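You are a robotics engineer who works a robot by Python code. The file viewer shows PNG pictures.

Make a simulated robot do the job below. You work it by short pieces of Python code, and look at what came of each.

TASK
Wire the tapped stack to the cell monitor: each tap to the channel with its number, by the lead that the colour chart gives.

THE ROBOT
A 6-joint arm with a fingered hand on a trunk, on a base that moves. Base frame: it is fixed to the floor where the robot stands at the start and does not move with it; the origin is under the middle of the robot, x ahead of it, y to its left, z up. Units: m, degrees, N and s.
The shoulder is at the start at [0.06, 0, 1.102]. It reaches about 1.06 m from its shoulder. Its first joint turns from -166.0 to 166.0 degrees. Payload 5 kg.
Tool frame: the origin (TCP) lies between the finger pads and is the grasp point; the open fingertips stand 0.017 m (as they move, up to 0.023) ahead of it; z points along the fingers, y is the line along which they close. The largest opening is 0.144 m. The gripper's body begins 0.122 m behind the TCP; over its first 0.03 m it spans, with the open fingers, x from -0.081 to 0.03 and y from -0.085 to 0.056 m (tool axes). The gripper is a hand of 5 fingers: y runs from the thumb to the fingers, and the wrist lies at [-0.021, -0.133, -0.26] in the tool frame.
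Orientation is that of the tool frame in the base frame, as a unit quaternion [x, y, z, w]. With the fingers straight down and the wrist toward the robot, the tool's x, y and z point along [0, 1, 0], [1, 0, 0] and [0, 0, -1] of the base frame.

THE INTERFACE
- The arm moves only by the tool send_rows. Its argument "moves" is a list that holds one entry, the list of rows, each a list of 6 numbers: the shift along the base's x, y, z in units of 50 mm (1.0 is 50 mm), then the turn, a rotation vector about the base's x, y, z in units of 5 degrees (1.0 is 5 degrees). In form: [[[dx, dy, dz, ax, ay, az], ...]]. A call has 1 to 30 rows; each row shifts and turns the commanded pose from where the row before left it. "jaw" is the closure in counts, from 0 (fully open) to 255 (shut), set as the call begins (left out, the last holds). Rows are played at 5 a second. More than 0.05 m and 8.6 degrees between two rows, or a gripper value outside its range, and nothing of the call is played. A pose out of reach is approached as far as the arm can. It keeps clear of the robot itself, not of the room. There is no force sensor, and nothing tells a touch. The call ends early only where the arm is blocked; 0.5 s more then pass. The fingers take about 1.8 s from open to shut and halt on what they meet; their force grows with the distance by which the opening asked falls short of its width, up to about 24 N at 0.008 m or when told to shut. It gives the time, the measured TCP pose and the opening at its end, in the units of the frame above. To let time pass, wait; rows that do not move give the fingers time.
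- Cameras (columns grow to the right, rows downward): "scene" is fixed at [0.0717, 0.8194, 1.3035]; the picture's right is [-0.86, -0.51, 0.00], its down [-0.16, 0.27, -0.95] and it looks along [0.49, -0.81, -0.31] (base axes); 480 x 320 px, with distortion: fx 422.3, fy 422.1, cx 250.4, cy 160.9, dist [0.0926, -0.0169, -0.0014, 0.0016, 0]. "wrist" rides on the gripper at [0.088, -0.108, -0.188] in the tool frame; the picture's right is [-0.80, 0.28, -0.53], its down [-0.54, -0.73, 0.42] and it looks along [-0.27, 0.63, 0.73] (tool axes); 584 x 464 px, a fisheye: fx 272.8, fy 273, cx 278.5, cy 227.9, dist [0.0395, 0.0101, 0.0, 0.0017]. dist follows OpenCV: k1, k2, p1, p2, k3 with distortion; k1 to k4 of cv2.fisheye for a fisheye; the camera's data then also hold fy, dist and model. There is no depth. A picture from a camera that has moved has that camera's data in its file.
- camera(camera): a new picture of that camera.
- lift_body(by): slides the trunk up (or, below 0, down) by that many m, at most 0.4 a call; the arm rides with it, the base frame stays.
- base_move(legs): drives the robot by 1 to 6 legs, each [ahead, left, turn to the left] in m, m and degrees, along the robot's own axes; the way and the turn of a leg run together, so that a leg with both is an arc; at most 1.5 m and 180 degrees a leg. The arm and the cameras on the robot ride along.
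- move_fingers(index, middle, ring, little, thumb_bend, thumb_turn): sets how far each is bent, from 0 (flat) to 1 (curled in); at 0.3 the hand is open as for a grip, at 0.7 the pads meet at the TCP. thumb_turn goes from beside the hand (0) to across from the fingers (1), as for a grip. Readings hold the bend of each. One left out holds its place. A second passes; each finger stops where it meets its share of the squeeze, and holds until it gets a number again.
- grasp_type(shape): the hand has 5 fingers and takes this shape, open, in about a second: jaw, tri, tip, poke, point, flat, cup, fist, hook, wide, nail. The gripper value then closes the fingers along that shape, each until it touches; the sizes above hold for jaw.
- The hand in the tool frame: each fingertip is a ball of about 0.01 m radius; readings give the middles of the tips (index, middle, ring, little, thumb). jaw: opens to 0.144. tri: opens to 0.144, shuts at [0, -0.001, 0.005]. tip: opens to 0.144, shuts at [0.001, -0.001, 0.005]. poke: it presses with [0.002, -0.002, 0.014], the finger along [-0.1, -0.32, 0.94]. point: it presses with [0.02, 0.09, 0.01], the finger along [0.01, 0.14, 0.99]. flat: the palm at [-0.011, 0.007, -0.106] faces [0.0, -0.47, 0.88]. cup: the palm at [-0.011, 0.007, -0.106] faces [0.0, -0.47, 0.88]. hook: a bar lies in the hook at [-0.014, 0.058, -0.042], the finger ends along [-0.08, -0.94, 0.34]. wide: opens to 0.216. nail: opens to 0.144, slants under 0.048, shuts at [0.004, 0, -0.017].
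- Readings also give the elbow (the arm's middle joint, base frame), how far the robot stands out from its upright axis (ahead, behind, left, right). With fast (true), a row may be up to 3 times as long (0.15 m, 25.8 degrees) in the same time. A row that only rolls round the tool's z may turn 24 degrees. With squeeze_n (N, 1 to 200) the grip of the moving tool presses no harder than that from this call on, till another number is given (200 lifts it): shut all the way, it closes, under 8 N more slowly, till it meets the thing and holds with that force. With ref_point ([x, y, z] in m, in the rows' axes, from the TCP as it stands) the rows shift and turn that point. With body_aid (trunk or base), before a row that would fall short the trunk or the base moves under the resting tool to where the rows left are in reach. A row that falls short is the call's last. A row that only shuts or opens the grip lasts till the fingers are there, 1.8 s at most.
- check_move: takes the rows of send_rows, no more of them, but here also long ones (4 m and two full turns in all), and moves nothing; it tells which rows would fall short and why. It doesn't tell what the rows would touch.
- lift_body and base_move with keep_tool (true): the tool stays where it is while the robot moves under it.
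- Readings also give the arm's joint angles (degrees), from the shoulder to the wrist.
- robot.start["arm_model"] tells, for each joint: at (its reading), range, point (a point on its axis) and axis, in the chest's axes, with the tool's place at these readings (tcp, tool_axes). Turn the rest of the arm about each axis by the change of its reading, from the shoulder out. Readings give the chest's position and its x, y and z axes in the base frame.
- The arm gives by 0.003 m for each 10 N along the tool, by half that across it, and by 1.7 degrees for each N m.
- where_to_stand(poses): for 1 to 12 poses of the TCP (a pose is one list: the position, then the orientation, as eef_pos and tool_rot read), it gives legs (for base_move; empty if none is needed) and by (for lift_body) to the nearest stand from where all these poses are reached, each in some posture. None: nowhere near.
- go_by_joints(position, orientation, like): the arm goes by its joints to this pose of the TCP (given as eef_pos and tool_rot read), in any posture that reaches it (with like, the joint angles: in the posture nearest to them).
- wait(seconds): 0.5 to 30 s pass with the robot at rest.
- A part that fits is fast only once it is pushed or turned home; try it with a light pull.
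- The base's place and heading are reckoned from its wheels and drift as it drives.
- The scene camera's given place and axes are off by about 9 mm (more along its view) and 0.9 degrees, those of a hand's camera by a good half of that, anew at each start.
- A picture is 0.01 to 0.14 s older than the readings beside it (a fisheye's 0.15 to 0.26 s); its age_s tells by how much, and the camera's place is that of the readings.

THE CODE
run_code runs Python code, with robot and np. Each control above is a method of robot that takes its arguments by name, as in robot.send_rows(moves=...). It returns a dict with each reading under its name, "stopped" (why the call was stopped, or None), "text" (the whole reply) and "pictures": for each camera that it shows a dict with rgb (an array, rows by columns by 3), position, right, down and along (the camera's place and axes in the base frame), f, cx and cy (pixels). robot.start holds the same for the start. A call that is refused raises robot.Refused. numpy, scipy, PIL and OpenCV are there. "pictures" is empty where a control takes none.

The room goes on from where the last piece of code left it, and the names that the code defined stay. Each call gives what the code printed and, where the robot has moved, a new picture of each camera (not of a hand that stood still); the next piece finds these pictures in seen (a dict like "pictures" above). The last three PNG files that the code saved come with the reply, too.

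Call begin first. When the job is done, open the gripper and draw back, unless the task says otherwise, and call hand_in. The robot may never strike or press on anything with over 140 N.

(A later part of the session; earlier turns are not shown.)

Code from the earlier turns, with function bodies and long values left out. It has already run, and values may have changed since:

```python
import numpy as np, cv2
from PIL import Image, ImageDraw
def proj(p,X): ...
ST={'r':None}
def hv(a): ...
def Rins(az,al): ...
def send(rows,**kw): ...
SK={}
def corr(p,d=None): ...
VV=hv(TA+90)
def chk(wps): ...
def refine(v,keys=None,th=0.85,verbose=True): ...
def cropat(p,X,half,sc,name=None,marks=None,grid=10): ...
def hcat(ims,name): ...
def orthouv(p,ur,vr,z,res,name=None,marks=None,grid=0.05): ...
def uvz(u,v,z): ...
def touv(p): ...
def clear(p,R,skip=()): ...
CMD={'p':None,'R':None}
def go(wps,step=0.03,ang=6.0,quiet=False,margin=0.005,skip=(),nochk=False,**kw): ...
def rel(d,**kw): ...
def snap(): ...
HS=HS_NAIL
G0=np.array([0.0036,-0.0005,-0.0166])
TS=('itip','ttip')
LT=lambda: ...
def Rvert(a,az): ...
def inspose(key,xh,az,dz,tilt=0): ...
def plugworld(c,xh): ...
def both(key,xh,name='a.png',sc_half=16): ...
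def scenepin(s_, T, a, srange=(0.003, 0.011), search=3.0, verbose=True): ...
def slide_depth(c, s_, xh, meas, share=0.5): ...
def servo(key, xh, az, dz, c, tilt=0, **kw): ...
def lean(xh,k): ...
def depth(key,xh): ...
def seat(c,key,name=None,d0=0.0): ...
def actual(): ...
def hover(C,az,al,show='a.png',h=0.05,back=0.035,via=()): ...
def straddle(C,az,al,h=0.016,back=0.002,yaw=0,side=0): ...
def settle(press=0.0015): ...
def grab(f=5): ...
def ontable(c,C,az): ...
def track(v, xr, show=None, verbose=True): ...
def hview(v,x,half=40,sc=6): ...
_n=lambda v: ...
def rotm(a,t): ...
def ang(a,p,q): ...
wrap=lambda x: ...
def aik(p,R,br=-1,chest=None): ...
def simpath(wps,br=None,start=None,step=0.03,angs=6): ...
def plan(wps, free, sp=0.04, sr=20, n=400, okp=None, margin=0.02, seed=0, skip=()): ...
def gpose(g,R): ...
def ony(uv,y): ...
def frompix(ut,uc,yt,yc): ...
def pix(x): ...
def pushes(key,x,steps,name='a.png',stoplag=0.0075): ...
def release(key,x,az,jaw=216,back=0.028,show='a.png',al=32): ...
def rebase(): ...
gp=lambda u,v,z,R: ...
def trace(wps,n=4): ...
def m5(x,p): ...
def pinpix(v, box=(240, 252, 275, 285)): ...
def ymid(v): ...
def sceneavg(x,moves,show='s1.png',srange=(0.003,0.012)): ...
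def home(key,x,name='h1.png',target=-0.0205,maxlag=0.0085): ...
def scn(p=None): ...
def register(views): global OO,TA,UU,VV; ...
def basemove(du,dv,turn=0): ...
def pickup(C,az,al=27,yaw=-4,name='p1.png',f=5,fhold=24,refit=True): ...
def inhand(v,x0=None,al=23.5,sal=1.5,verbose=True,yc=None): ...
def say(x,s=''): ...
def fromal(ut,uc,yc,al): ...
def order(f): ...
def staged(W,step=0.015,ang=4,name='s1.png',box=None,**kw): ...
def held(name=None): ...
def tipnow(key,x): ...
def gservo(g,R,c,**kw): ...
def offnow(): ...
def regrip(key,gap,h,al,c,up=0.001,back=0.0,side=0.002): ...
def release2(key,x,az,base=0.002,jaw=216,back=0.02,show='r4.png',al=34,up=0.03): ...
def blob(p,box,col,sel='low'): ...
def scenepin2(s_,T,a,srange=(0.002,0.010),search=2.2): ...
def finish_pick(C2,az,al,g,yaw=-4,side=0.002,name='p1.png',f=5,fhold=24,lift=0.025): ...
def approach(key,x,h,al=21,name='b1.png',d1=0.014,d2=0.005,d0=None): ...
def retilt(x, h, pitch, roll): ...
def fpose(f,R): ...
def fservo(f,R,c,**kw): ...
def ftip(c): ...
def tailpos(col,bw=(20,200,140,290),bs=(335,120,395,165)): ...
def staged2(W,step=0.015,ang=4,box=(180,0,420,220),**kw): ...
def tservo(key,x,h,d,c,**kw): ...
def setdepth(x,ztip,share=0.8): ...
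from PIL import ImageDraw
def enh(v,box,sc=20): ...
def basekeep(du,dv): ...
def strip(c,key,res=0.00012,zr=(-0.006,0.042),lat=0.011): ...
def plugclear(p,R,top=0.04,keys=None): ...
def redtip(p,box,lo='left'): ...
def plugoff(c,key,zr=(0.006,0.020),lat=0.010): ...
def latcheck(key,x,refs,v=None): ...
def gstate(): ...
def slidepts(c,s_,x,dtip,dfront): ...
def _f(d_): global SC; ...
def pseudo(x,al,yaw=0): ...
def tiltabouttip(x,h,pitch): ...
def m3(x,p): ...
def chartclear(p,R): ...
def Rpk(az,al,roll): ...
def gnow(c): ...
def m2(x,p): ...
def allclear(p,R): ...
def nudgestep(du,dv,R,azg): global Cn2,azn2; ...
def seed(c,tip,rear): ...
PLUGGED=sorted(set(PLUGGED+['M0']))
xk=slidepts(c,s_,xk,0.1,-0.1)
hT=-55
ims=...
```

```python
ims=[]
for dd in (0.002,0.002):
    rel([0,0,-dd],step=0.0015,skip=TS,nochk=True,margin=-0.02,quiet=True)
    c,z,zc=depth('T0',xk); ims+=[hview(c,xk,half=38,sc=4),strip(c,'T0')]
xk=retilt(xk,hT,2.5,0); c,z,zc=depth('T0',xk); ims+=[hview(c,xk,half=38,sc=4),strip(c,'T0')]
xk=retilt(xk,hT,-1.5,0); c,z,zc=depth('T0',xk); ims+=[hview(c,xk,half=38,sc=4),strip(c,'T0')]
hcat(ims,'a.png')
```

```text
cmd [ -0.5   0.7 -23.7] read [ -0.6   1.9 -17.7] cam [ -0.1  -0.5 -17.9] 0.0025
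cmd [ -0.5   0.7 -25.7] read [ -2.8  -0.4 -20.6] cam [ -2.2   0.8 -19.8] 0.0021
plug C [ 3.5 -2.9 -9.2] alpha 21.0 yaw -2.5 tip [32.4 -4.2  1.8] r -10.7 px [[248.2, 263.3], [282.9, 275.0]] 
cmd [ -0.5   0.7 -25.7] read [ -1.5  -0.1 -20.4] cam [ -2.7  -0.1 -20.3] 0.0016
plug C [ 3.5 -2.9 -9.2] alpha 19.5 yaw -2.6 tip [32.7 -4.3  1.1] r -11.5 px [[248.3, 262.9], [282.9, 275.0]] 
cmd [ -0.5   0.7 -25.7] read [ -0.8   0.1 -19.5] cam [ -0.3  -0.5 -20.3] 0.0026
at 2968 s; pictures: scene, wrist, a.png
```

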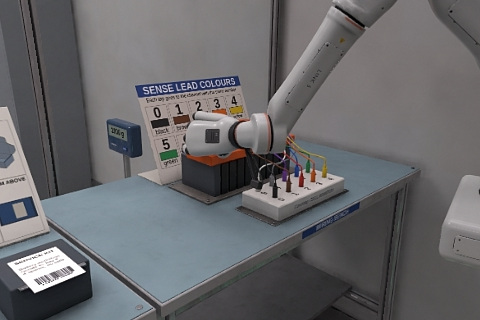

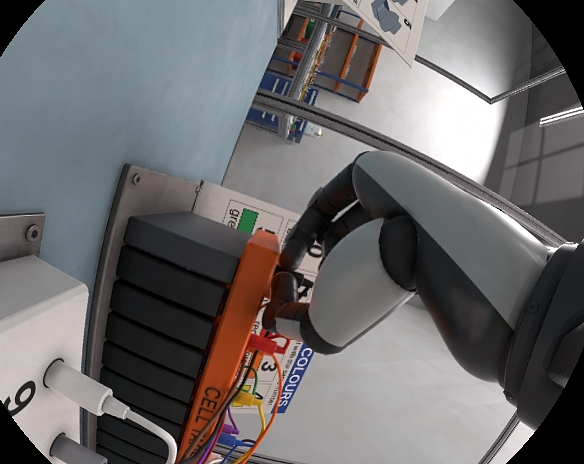

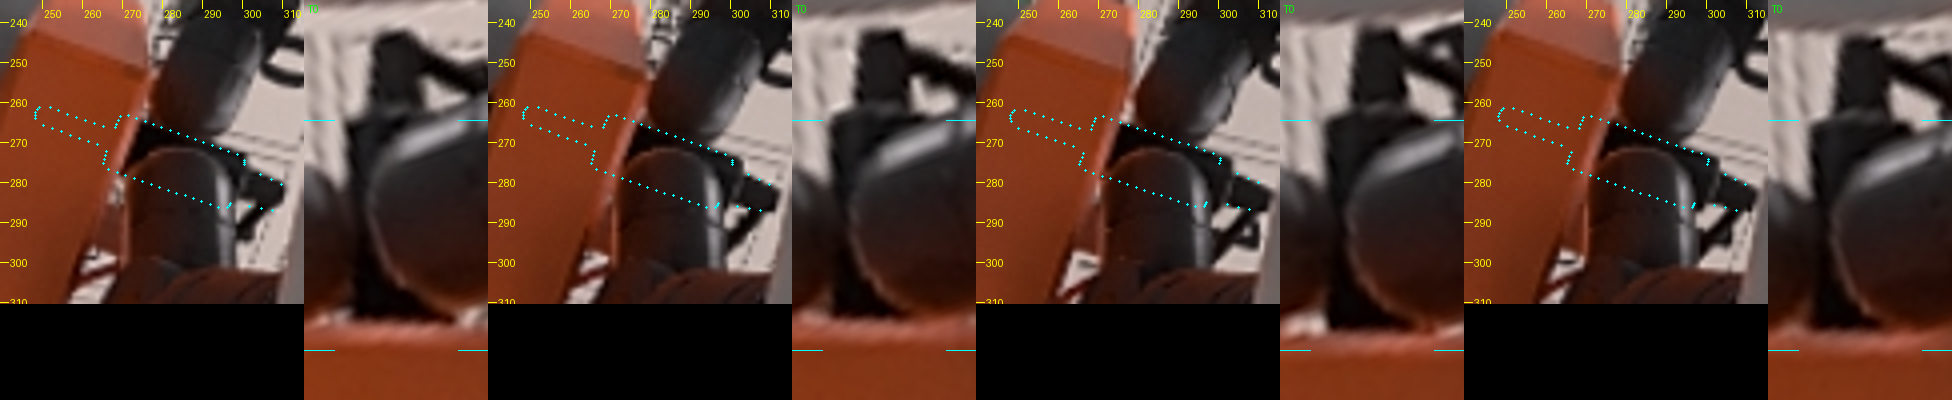

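```python
rel([0,0,0.004],step=0.003,skip=TS,nochk=True,margin=-0.025,quiet=True)
send([[0]*6]*2,jaw=216)
rel([0,0,0.008],step=0.004,skip=TS,nochk=True,margin=-0.02,quiet=True)
g=CMD['p']+CMD['R']@G0
go([gpose(g+[0,0,0.004],Rins(hT,24))],step=0.004,ang=2,skip=TS,margin=-0.005,quiet=True)
c=refine(snap(),verbose=False); ims=[strip(c,k) for k in('T0','T1','T2')]+[cropat(c,SK['T0']+[0,0,0.015],25,8)]
rel(-hv(hT)*0.025+[0,0,0.004],step=0.006,skip=TS,margin=-0.01,quiet=True)
c=refine(snap(),verbose=False); ims2=[strip(c,k) for k in('T0','T1','T2')]+[cropat(c,SK['T0']+[0,0,0.015],25,8)]
hcat(ims+ims2,'a.png')
```

```text
at 2975 s; pictures: scene, wrist, a.png
```

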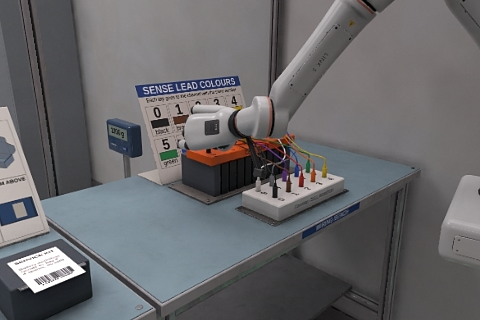

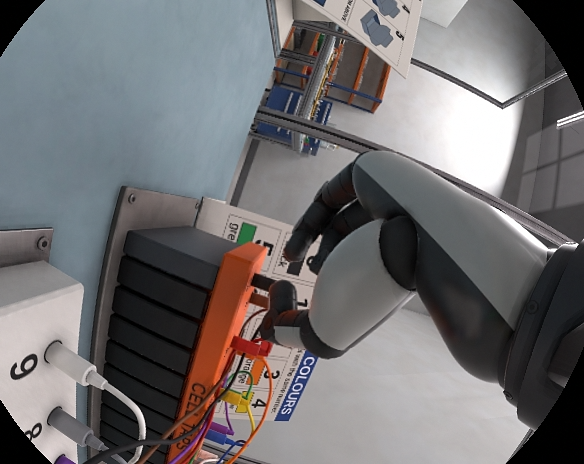

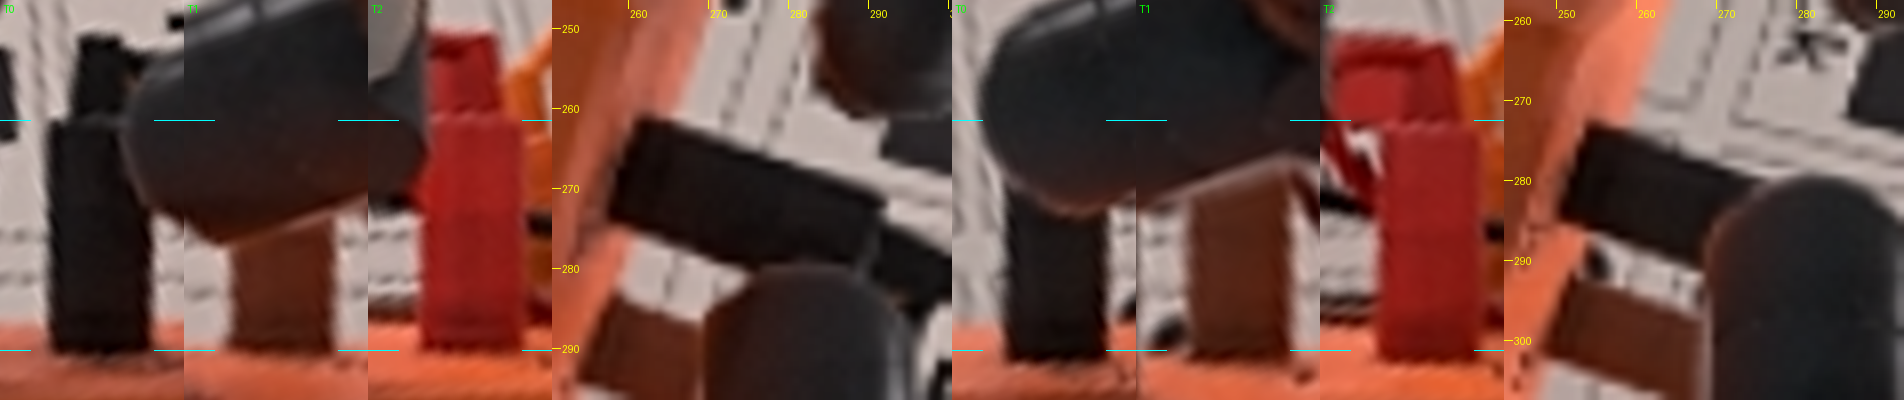

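```python
PLUGGED=sorted(set(PLUGGED+['T0']))
rel(-hv(hT)*0.012+VV*0.015+[0,0,0.012],step=0.008,skip=TS,margin=0,quiet=True)
cI1=refine(snap(),verbose=False)
rel([0,0,0.04],step=0.012,skip=TS,margin=0,quiet=True)
cI2=refine(snap(),verbose=False); sI=scn()
W=[gpose(uvz(0.66,0.10,1.11),Rins(-46,28)),gpose(uvz(0.62,0.03,1.12),Rins(-20,30))]
for p,R in W: print(np.round(aik(p,R),0),clear(p,R)[:2])
go(W,step=0.02,ang=4)
cI3=corr(snap())
hcat([strip(cI1,k) for k in('T0','T1','T2','T3','T4')]+[strip(cI2,k) for k in('T0','T1','T2','T3','T4')],'a.png')
```

```text
[-17.  13. 120.  56. -33. -98.] [(0.1231, 'cover', 'itip'), (0.1434, 'stack', 'itip')]
[  6.   2. 132. -48. -35. -21.] [(0.1479, 'cover', 'itip'), (0.1658, 'stack', 'itip')]
t 2981.8 uvz [0.634  0.0292 1.1141] err [-2.   1.1 -0.7] deg 0.1 q [  5.7   2.5 131.7 -47.2 -35.2 -21.2] w 0.0222 clr (0.0859, 'cover', 'itip')
at 2982 s; pictures: scene, wrist, a.png
```

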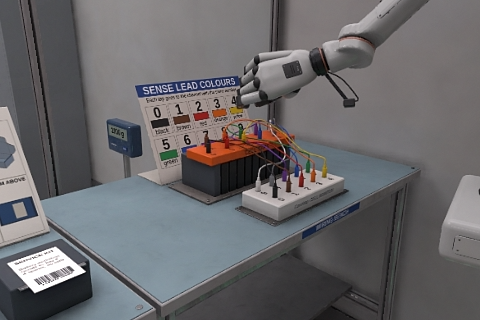

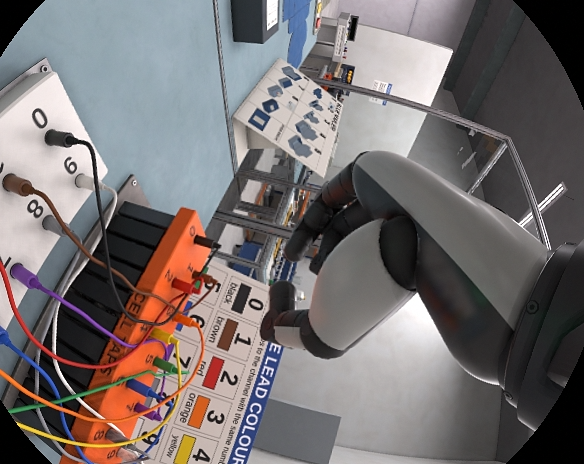

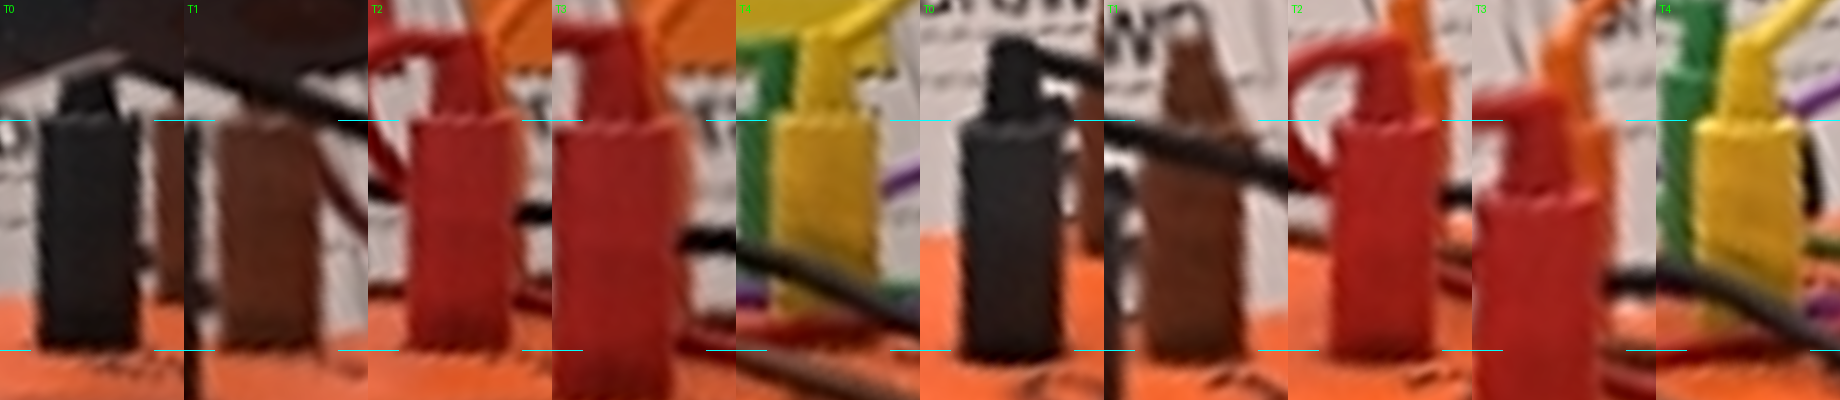

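```python
basekeep(-0.12,0.0)
views=[]
for g,R in ((uvz(0.60,0.0,1.10),Rins(-30,28)),(uvz(0.60,-0.08,1.10),Rins(-30,28)),(uvz(0.60,-0.16,1.10),Rins(-20,28))):
    p,_=gpose(g,R); print(np.round(aik(p,R),0),clear(p,R)[:1],plugclear(p,R,top=0.1)[:1])
    go([(p,R)],step=0.02,ang=4,quiet=True); views.append(corr(snap())); print(np.round(touv(views[-1]['position']),3))
TK=['T%d'%i for i in range(10)]
for i,cc in enumerate(views): hcat([strip(cc,k) for k in TK],'t%d.png'%i)
```

```text
[-0.1704, -0.1026, -0.1] None base uv [-0.1426 -0.139   0.    ]
[  6.  16. 119. -28. -31. -37.] [(0.1391, 'cover', 'itip')] [(0.0905, 'M8', 1)]
[ 0.38  -0.053  1.106]
[ 16.  16. 119. -43. -37. -26.] [(0.1391, 'cover', 'itip')] [(0.0905, 'M7', 0)]
[ 0.38  -0.134  1.107]
[ 30.  20. 113. -66. -55.  -7.] [(0.1413, 'cover', 'itip')] [(0.0904, 'M6', 2)]
[ 0.39  -0.25   1.106]
at 2991 s; pictures: scene, wrist, t0.png, t1.png, t2.png
```

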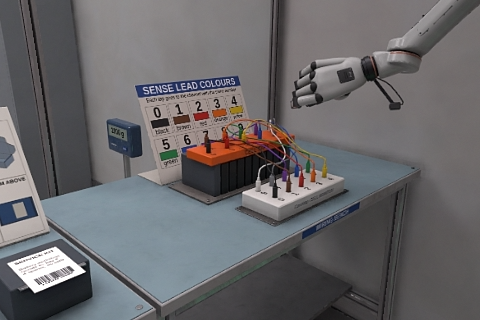

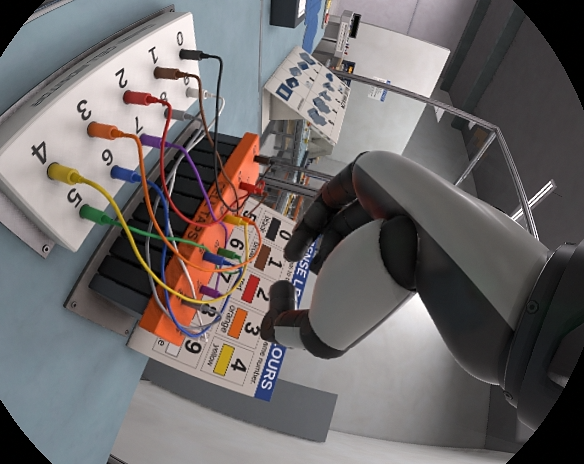

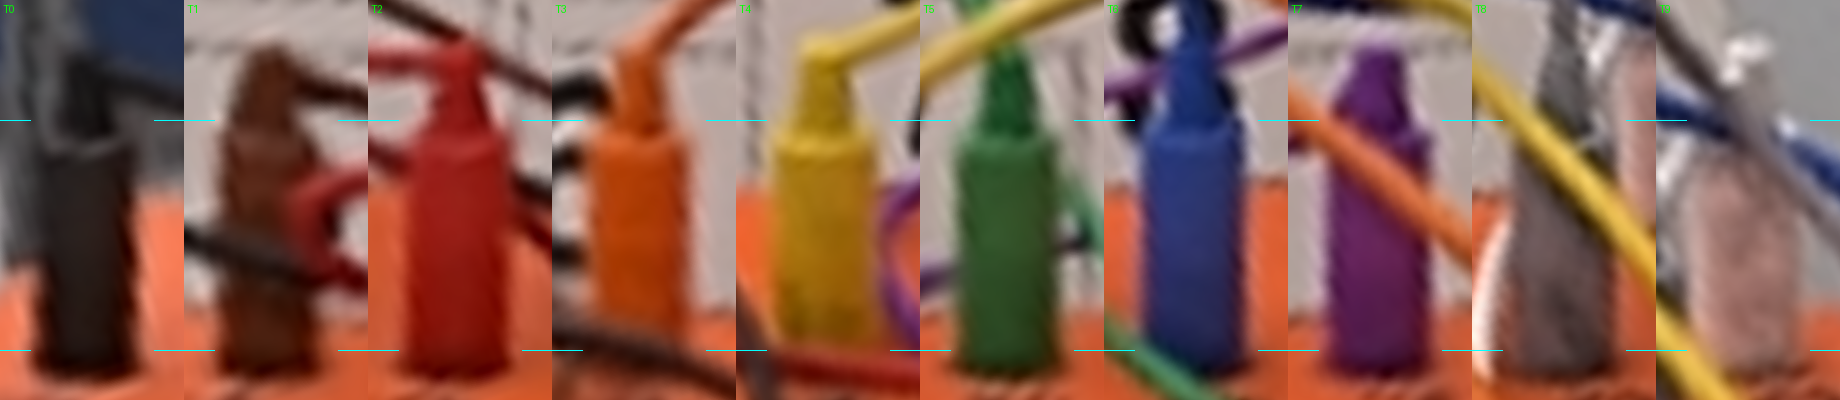

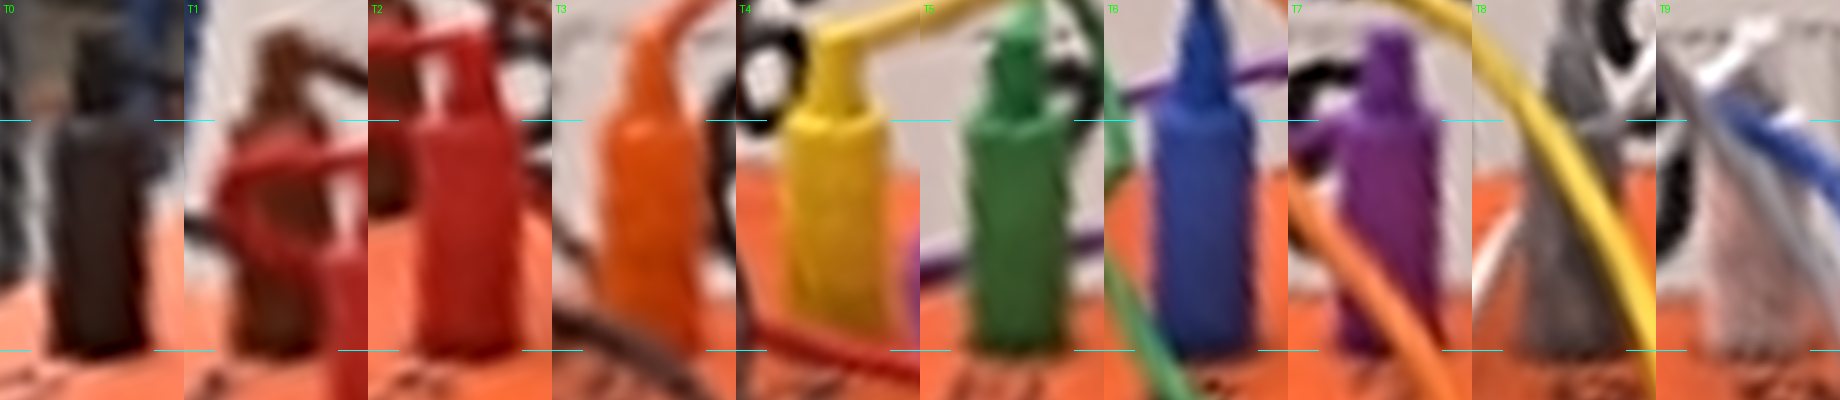

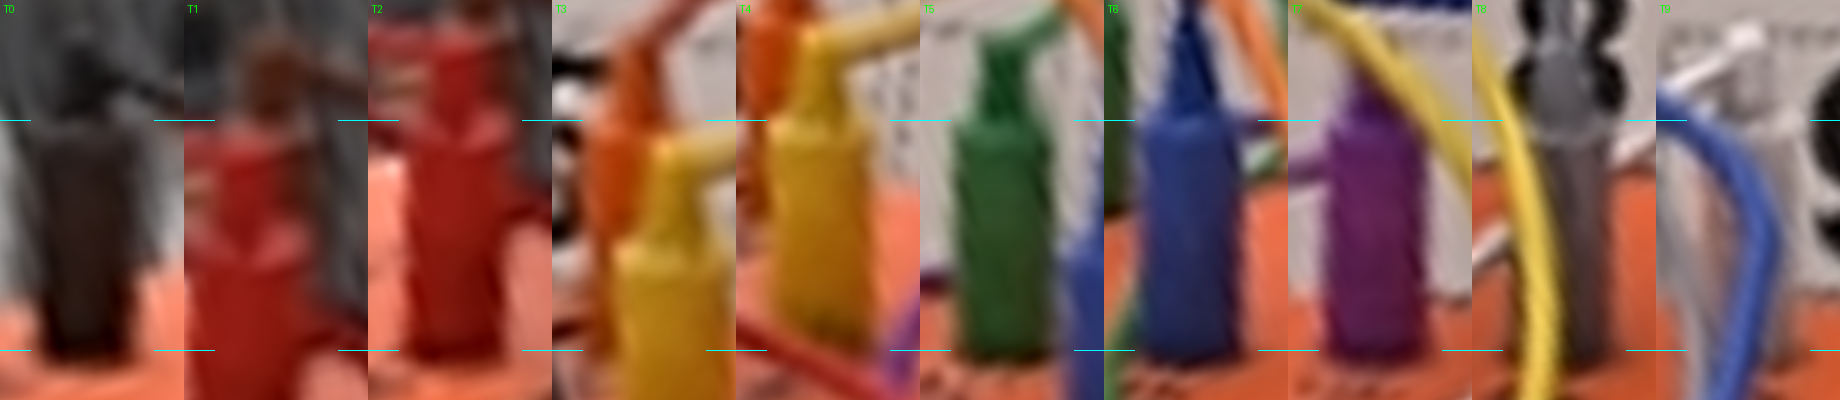

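```python
views=[]
for g,R in ((uvz(0.61,-0.10,1.095),Rins(-15,2)),(uvz(0.61,-0.03,1.095),Rins(-15,2)),(uvz(0.61,0.03,1.095),Rins(-18,2))):
    p,_=gpose(g,R); print(np.round(aik(p,R),0),clear(p,R)[:1],plugclear(p,R,top=0.08)[:1],np.round(touv(p+R@HS[19,:3]),3))
    assert plugclear(p,R,top=0.08)[0][0]>0.03
    go([(p,R)],step=0.015,ang=3,quiet=True); views.append(corr(snap())); print(np.round(touv(views[-1]['position']),3))
for i,cc in enumerate(views): hcat([strip(cc,k) for k in TK],'t%d.png'%i)
```

```text
[ 26.  30. 119. -30. -80. -41.] [(0.1142, 'monitor', 'cam')] [(0.0888, 'M2', 4)] [ 0.415 -0.212  1.015]
[ 0.427 -0.21   1.016]
[ 17.  29. 121. -22. -77. -46.] [(0.1142, 'monitor', 'cam')] [(0.089, 'M3', 19)] [ 0.415 -0.142  1.015]
[ 0.427 -0.14   1.017]
[  7.  28. 122. -11. -73. -54.] [(0.1172, 'monitor', 'cam')] [(0.0899, 'M1', 14)] [ 0.41  -0.071  1.015]
[ 0.423 -0.071  1.016]
at 2998 s; pictures: scene, wrist, t0.png, t1.png, t2.png
```

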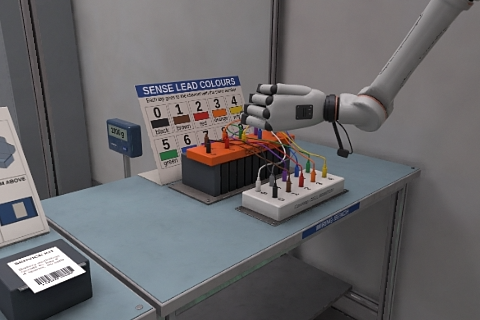

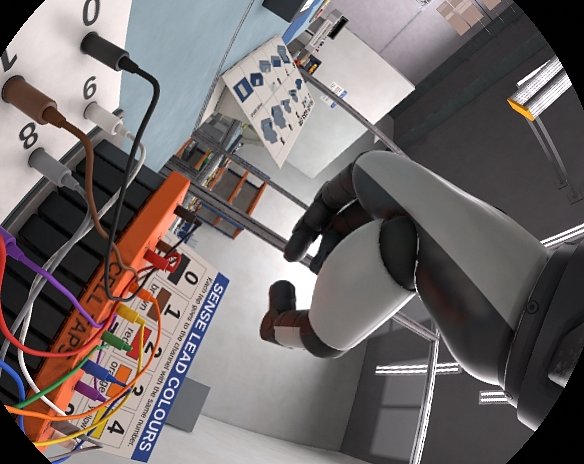

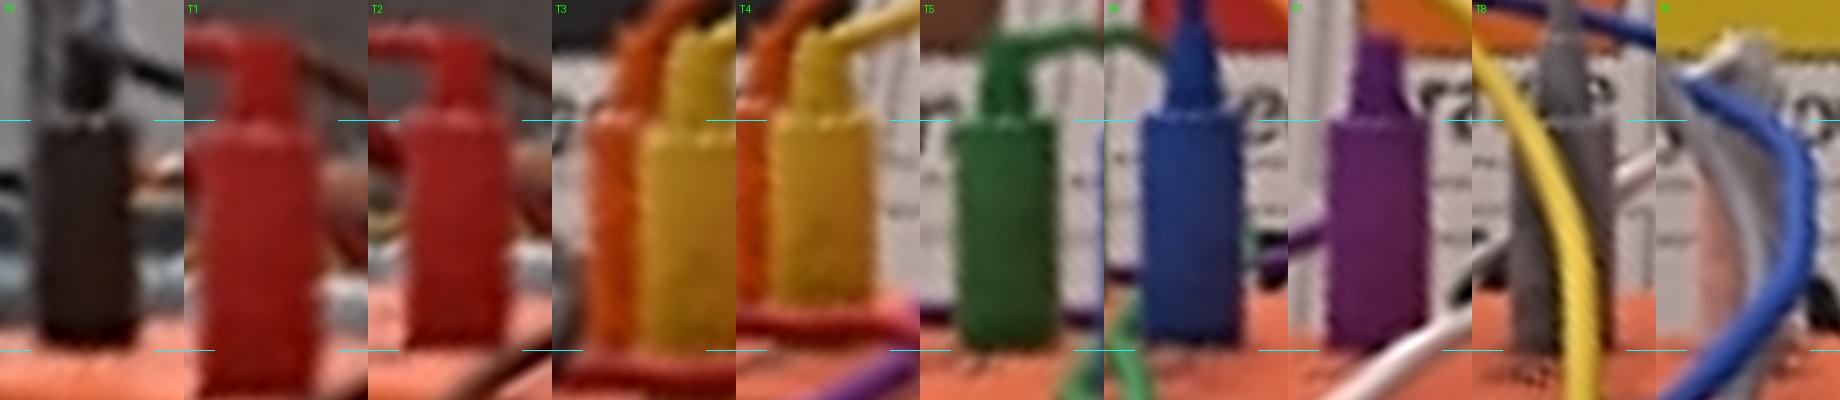

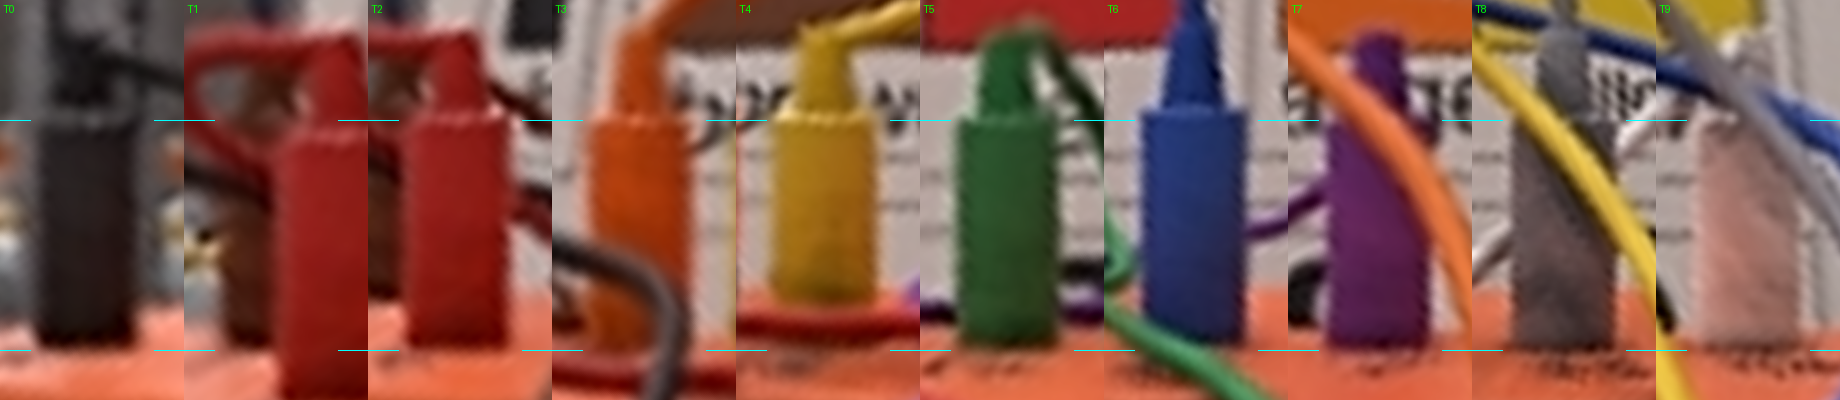

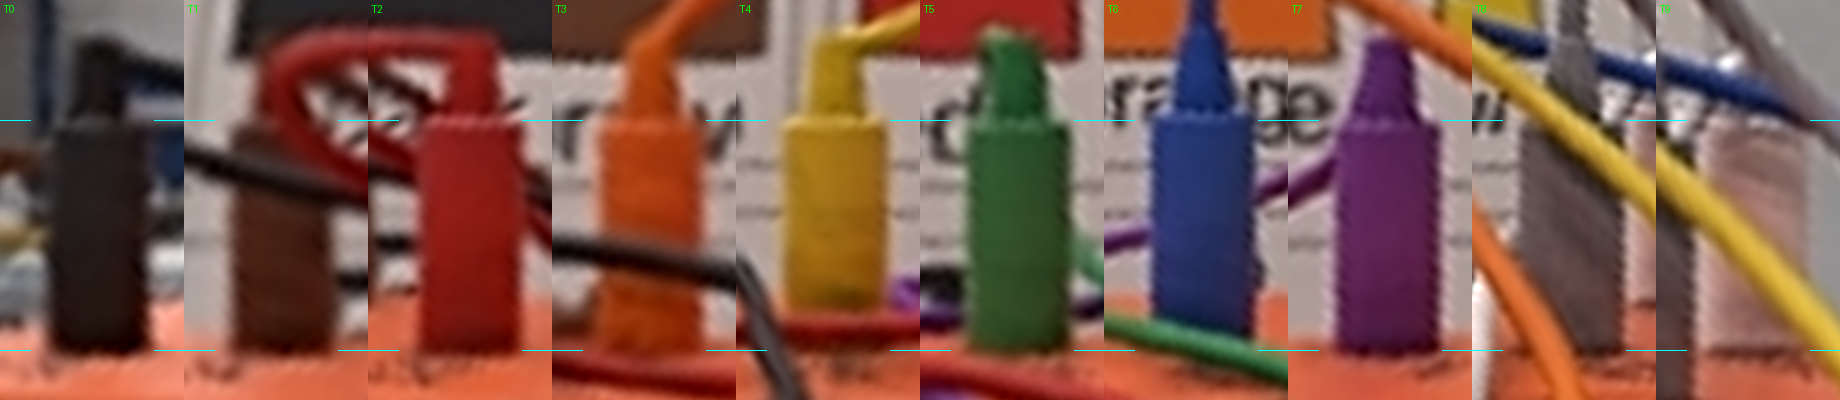

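```python
from scipy.ndimage import map_coordinates as mc
def shoulder(c,key,ret=False):
    S=SK[key]; d=S-c['position']; d[2]=0; d/=np.linalg.norm(d); e=np.array([d[1],-d[0],0])
    img=c['rgb'].astype(float)
    def samp(ls,zs):
        L,Z=np.meshgrid(ls,zs); P=S+L.reshape(-1,1)*e+Z.reshape(-1,1)*np.array([0,0,1.]); uv=np.array(proj(c,P)).reshape(-1,2)
        return np.stack([mc(img[:,:,i],[uv[:,1],uv[:,0]],order=3) for i in range(3)],-1).reshape(len(zs),len(ls),3)
    ls=np.arange(-0.010,0.01001,0.0002); body=samp(ls,np.arange(0.018,0.024,0.0005)).mean(0)
    gr=np.linalg.norm(np.gradient(body,axis=0),axis=1); n=len(ls)
    best=max(((min(gr[i],gr[i+61]),i) for i in range(n-61))); l0=ls[best[1]]+0.0061
    zs=np.arange(0.0235,0.0321,0.0001); out=[]
    for sg in (-1,1):
        pr=samp(l0+sg*np.array([0.0047,0.0050,0.0053]),zs).mean(1); lo=pr[:12].mean(0); hi=pr[-14:].mean(0); dv=hi-lo; ct=np.linalg.norm(dv)
        t=(pr-lo)@dv/ct**2; rough=max(np.linalg.norm(pr[:12]-lo,axis=1).mean(),np.linalg.norm(pr[-14:]-hi,axis=1).mean())/ct
        i=np.argmax(t>0.5); z=zs[i-1]+(0.5-t[i-1])/(t[i]-t[i-1]+1e-9)*0.0001
        out.append((z-0.0275)*1000 if ct>45 and rough<0.13 else np.nan)
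    return out
for g,R in ((uvz(0.68,0.02,1.115),Rins(-18,2)),(uvz(0.68,-0.015,1.113),Rins(-18,2)),(uvz(0.68,-0.05,1.116),Rins(-18,2)),(uvz(0.68,-0.085,1.114),Rins(-18,2)),(uvz(0.68,-0.12,1.115),Rins(-18,2))):
    p,_=gpose(g,R); assert plugclear(p,R,top=0.07)[0][0]>0.03
    go([(p,R)],step=0.015,ang=3,quiet=True); views.append(corr(snap()))
print(np.round(touv(views[-1]['position']),3))
A=np.array([[shoulder(cc,k) for k in TK] for cc in views])
with np.printoptions(precision=1,suppress=True,linewidth=200):
    for a_ in A: print(a_.reshape(-1))
for i,cc in enumerate(views[4:7]): hcat([strip(cc,k) for k in TK],'t%d.png'%i)
```

```text
[ 0.491 -0.222  1.035]
[-1.2  0.2 -0.3  nan  0.7  nan  nan  0.2  1.9  0.1  0.   0.4  0.8  1.1  0.1  nan  nan  nan  nan -0.7]
[-0.4  0.   nan  nan  2.   nan -0.1  nan  nan  0.5  0.3  2.2  1.2  1.4 -1.5  1.   0.7  nan  nan  nan]
[-0.9  nan  nan  nan  nan -0.3  2.1  1.9 -0.7 -0.2  nan -0.1  nan  0.8  0.9 -0.2  1.8  nan  1.8  nan]
[-1.1  nan  nan  nan -0.5  nan  nan  nan -0.7 -0.6  nan -0.1  0.9  0.9  2.1  nan  1.4  nan  nan  nan]
[1.  0.4 nan nan 1.8 0.9 0.1 nan 0.3 0.6 nan 0.6 1.7 1.8 1.9 1.  1.2 0.3 1.9 nan]
[-0.9  nan  nan  nan -0.3  nan  nan  0.1  nan -0.  -0.1  0.4  1.   1.5  nan  nan -0.4  0.1  1.4  nan]
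[ 1.3  1.1  nan  nan  nan  3.   1.   nan  2.6  1.5  1.2  1.4  2.5  2.8  1.9  1.9 -0.7  1.7  nan  0.9]
[ 1.1  0.2  nan  nan  1.9  nan  nan  nan  0.1  nan  nan -0.1  2.5  1.8  0.6  nan  nan  0.5  0.6 -0.5]
at 3006 s; pictures: scene, wrist, t0.png, t1.png, t2.png
```

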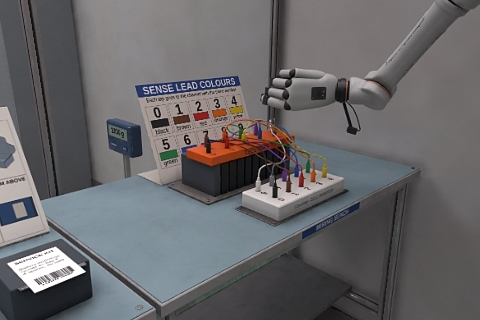

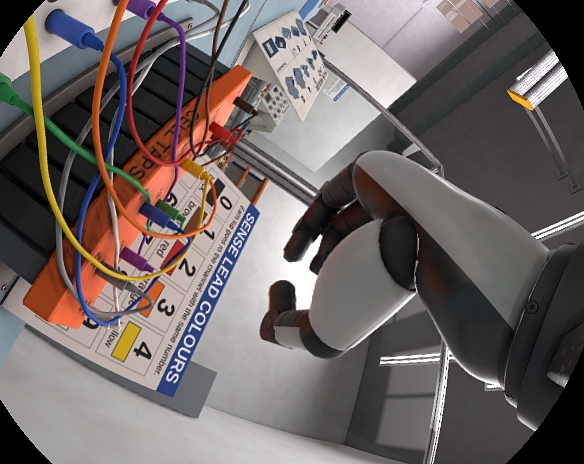

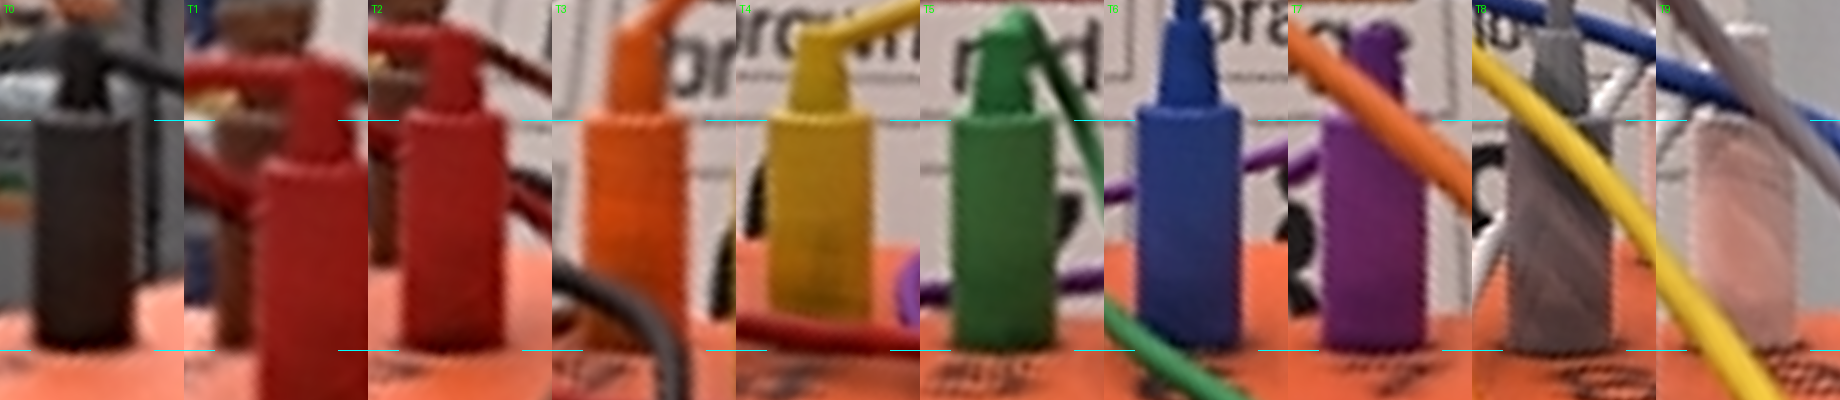

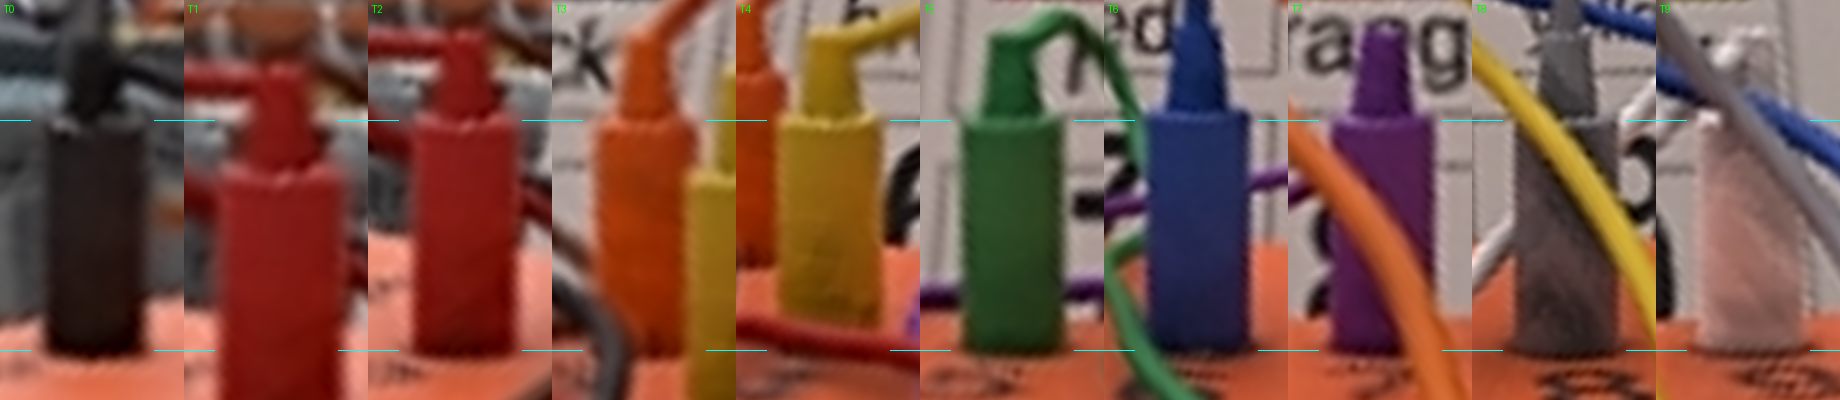

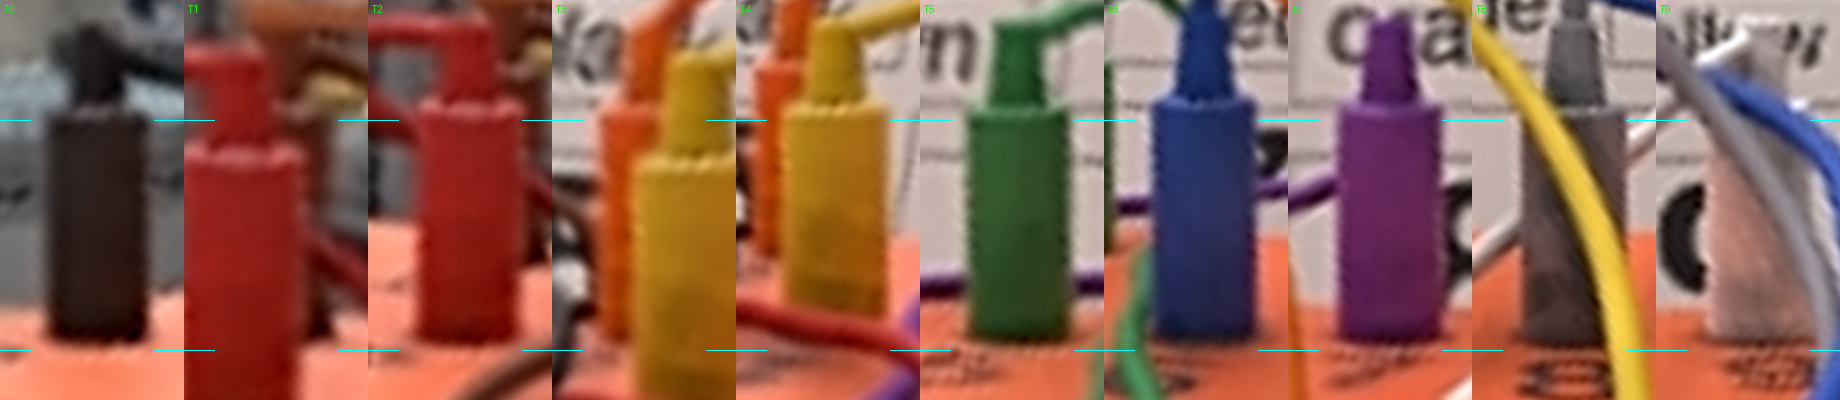

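```python
cF1,cF2,cF3=views[3],views[5],views[7]
go([gpose(uvz(0.68,-0.10,1.15),Rins(-15,30)),gpose(uvz(0.74,-0.03,1.12),Rins(-13,62))],step=0.02,ang=4)
cU1=corr(snap()); print(np.round(touv(cU1['position']),3))
basekeep(0.11,0.0)
W=[gpose(uvz(0.80,0.0,1.13),Rins(-13,88))]
print([np.round(aik(p,R),0) for p,R in W],chk(W),chartclear(*W[0]))
go(W,step=0.02,ang=4)
cU2=corr(snap()); print(np.round(touv(cU2['position']),3))
orthouv(cU2,(0.62,0.84),(-0.26,0.02),1.005,0.00025,'a.png',grid=0.02)
orthouv(cU1,(0.62,0.84),(-0.26,0.02),1.005,0.00025,'b.png',grid=0.02)
```

```text
t 3009.7 uvz [ 0.7514 -0.0307  1.1075] err [ 0.1 -1.3  0.5] deg 0.1 q [  15.9   58.5   33.  -114.8  -81.5   91.8] w 0.022 clr (0.1309, 'cover', 'itip')
[ 0.582 -0.147  1.235]
[-0.069, -0.1297, -0.3] None base uv [-0.0377 -0.1421  0.    ]
Traceback (most recent call last):
  File "code459", line 6, in <module>
    print([np.round(aik(p,R),0) for p,R in W],chk(W),chartclear(*W[0]))
           ~~~~~~~~^^^^^^^^^^^^
TypeError: loop of ufunc does not support argument 0 of type NoneType which has no callable rint method
at 3013 s; pictures: scene, wrist
```

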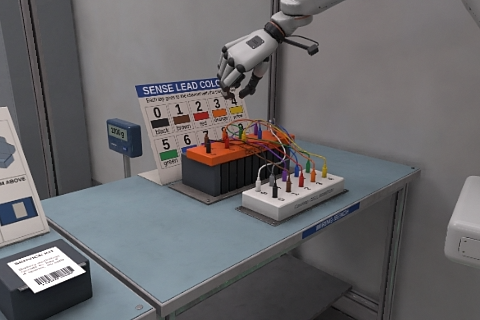

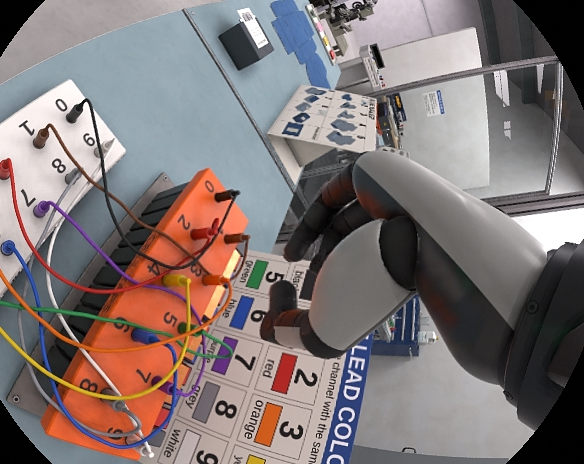

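```python
W=[gpose(uvz(0.79,-0.06,1.12),Rins(-13,72))]
print([aik(p,R) for p,R in W],chk(W),chartclear(*W[0]))
go(W,step=0.02,ang=4)
cU2=corr(snap()); print(np.round(touv(cU2['position']),3))
orthouv(cU2,(0.62,0.84),(-0.26,0.02),1.005,0.00025,'a.png',grid=0.02)
orthouv(cU1,(0.62,0.84),(-0.26,0.02),1.005,0.00025,'b.png',grid=0.02)
# upright front view from the low camera
def frontv(c,u,vr,zr,res,name):
    vs=np.arange(vr[1],vr[0],-res); zs=np.arange(zr[1],zr[0],-res); Vv,Zz=np.meshgrid(vs,zs)
    P=uvz(u,0,0)+Vv.reshape(-1,1)*VV+Zz.reshape(-1,1)*np.array([0,0,1.]); uv=np.array(proj(c,P)).reshape(len(zs),len(vs),2).astype(np.float32)
    im=Image.fromarray(cv2.remap(c['rgb'],uv[...,0],uv[...,1],cv2.INTER_CUBIC)); dr=ImageDraw.Draw(im)
    for vv in np.arange(np.ceil(vr[0]/0.02)*0.02,vr[1],0.02): x=(vr[1]-vv)/res; dr.line([(x,0),(x,8)],fill='yellow'); dr.text((x+2,8),'%.2f'%vv,fill='yellow')
    for zz in np.arange(np.ceil(zr[0]/0.02)*0.02,zr[1],0.02): y=(zr[1]-zz)/res; dr.line([(0,y),(8,y)],fill='yellow'); dr.text((10,y),'%.2f'%zz,fill='yellow')
    if name: im.save(name)
    return im
frontv(views[5],0.729,(-0.26,0.02),(0.93,1.08),0.00025,'c.png')
```

```text
[array([  18.0517,   52.6053,   41.746 , -113.2101,  -90.3265,   98.2867])] every row is in reach (0.147, 'rpip')
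t 3014.6 uvz [ 0.7986 -0.0583  1.1066] err [0.3 1.1 1.3] deg 0.3 q [  17.9   52.8   41.5 -113.   -90.6   98.5] w 0.022 clr (0.1011, 'chart3', 'lpip')
[ 0.654 -0.176  1.261]
at 3015 s; pictures: scene, wrist, a.png, b.png, c.png
```

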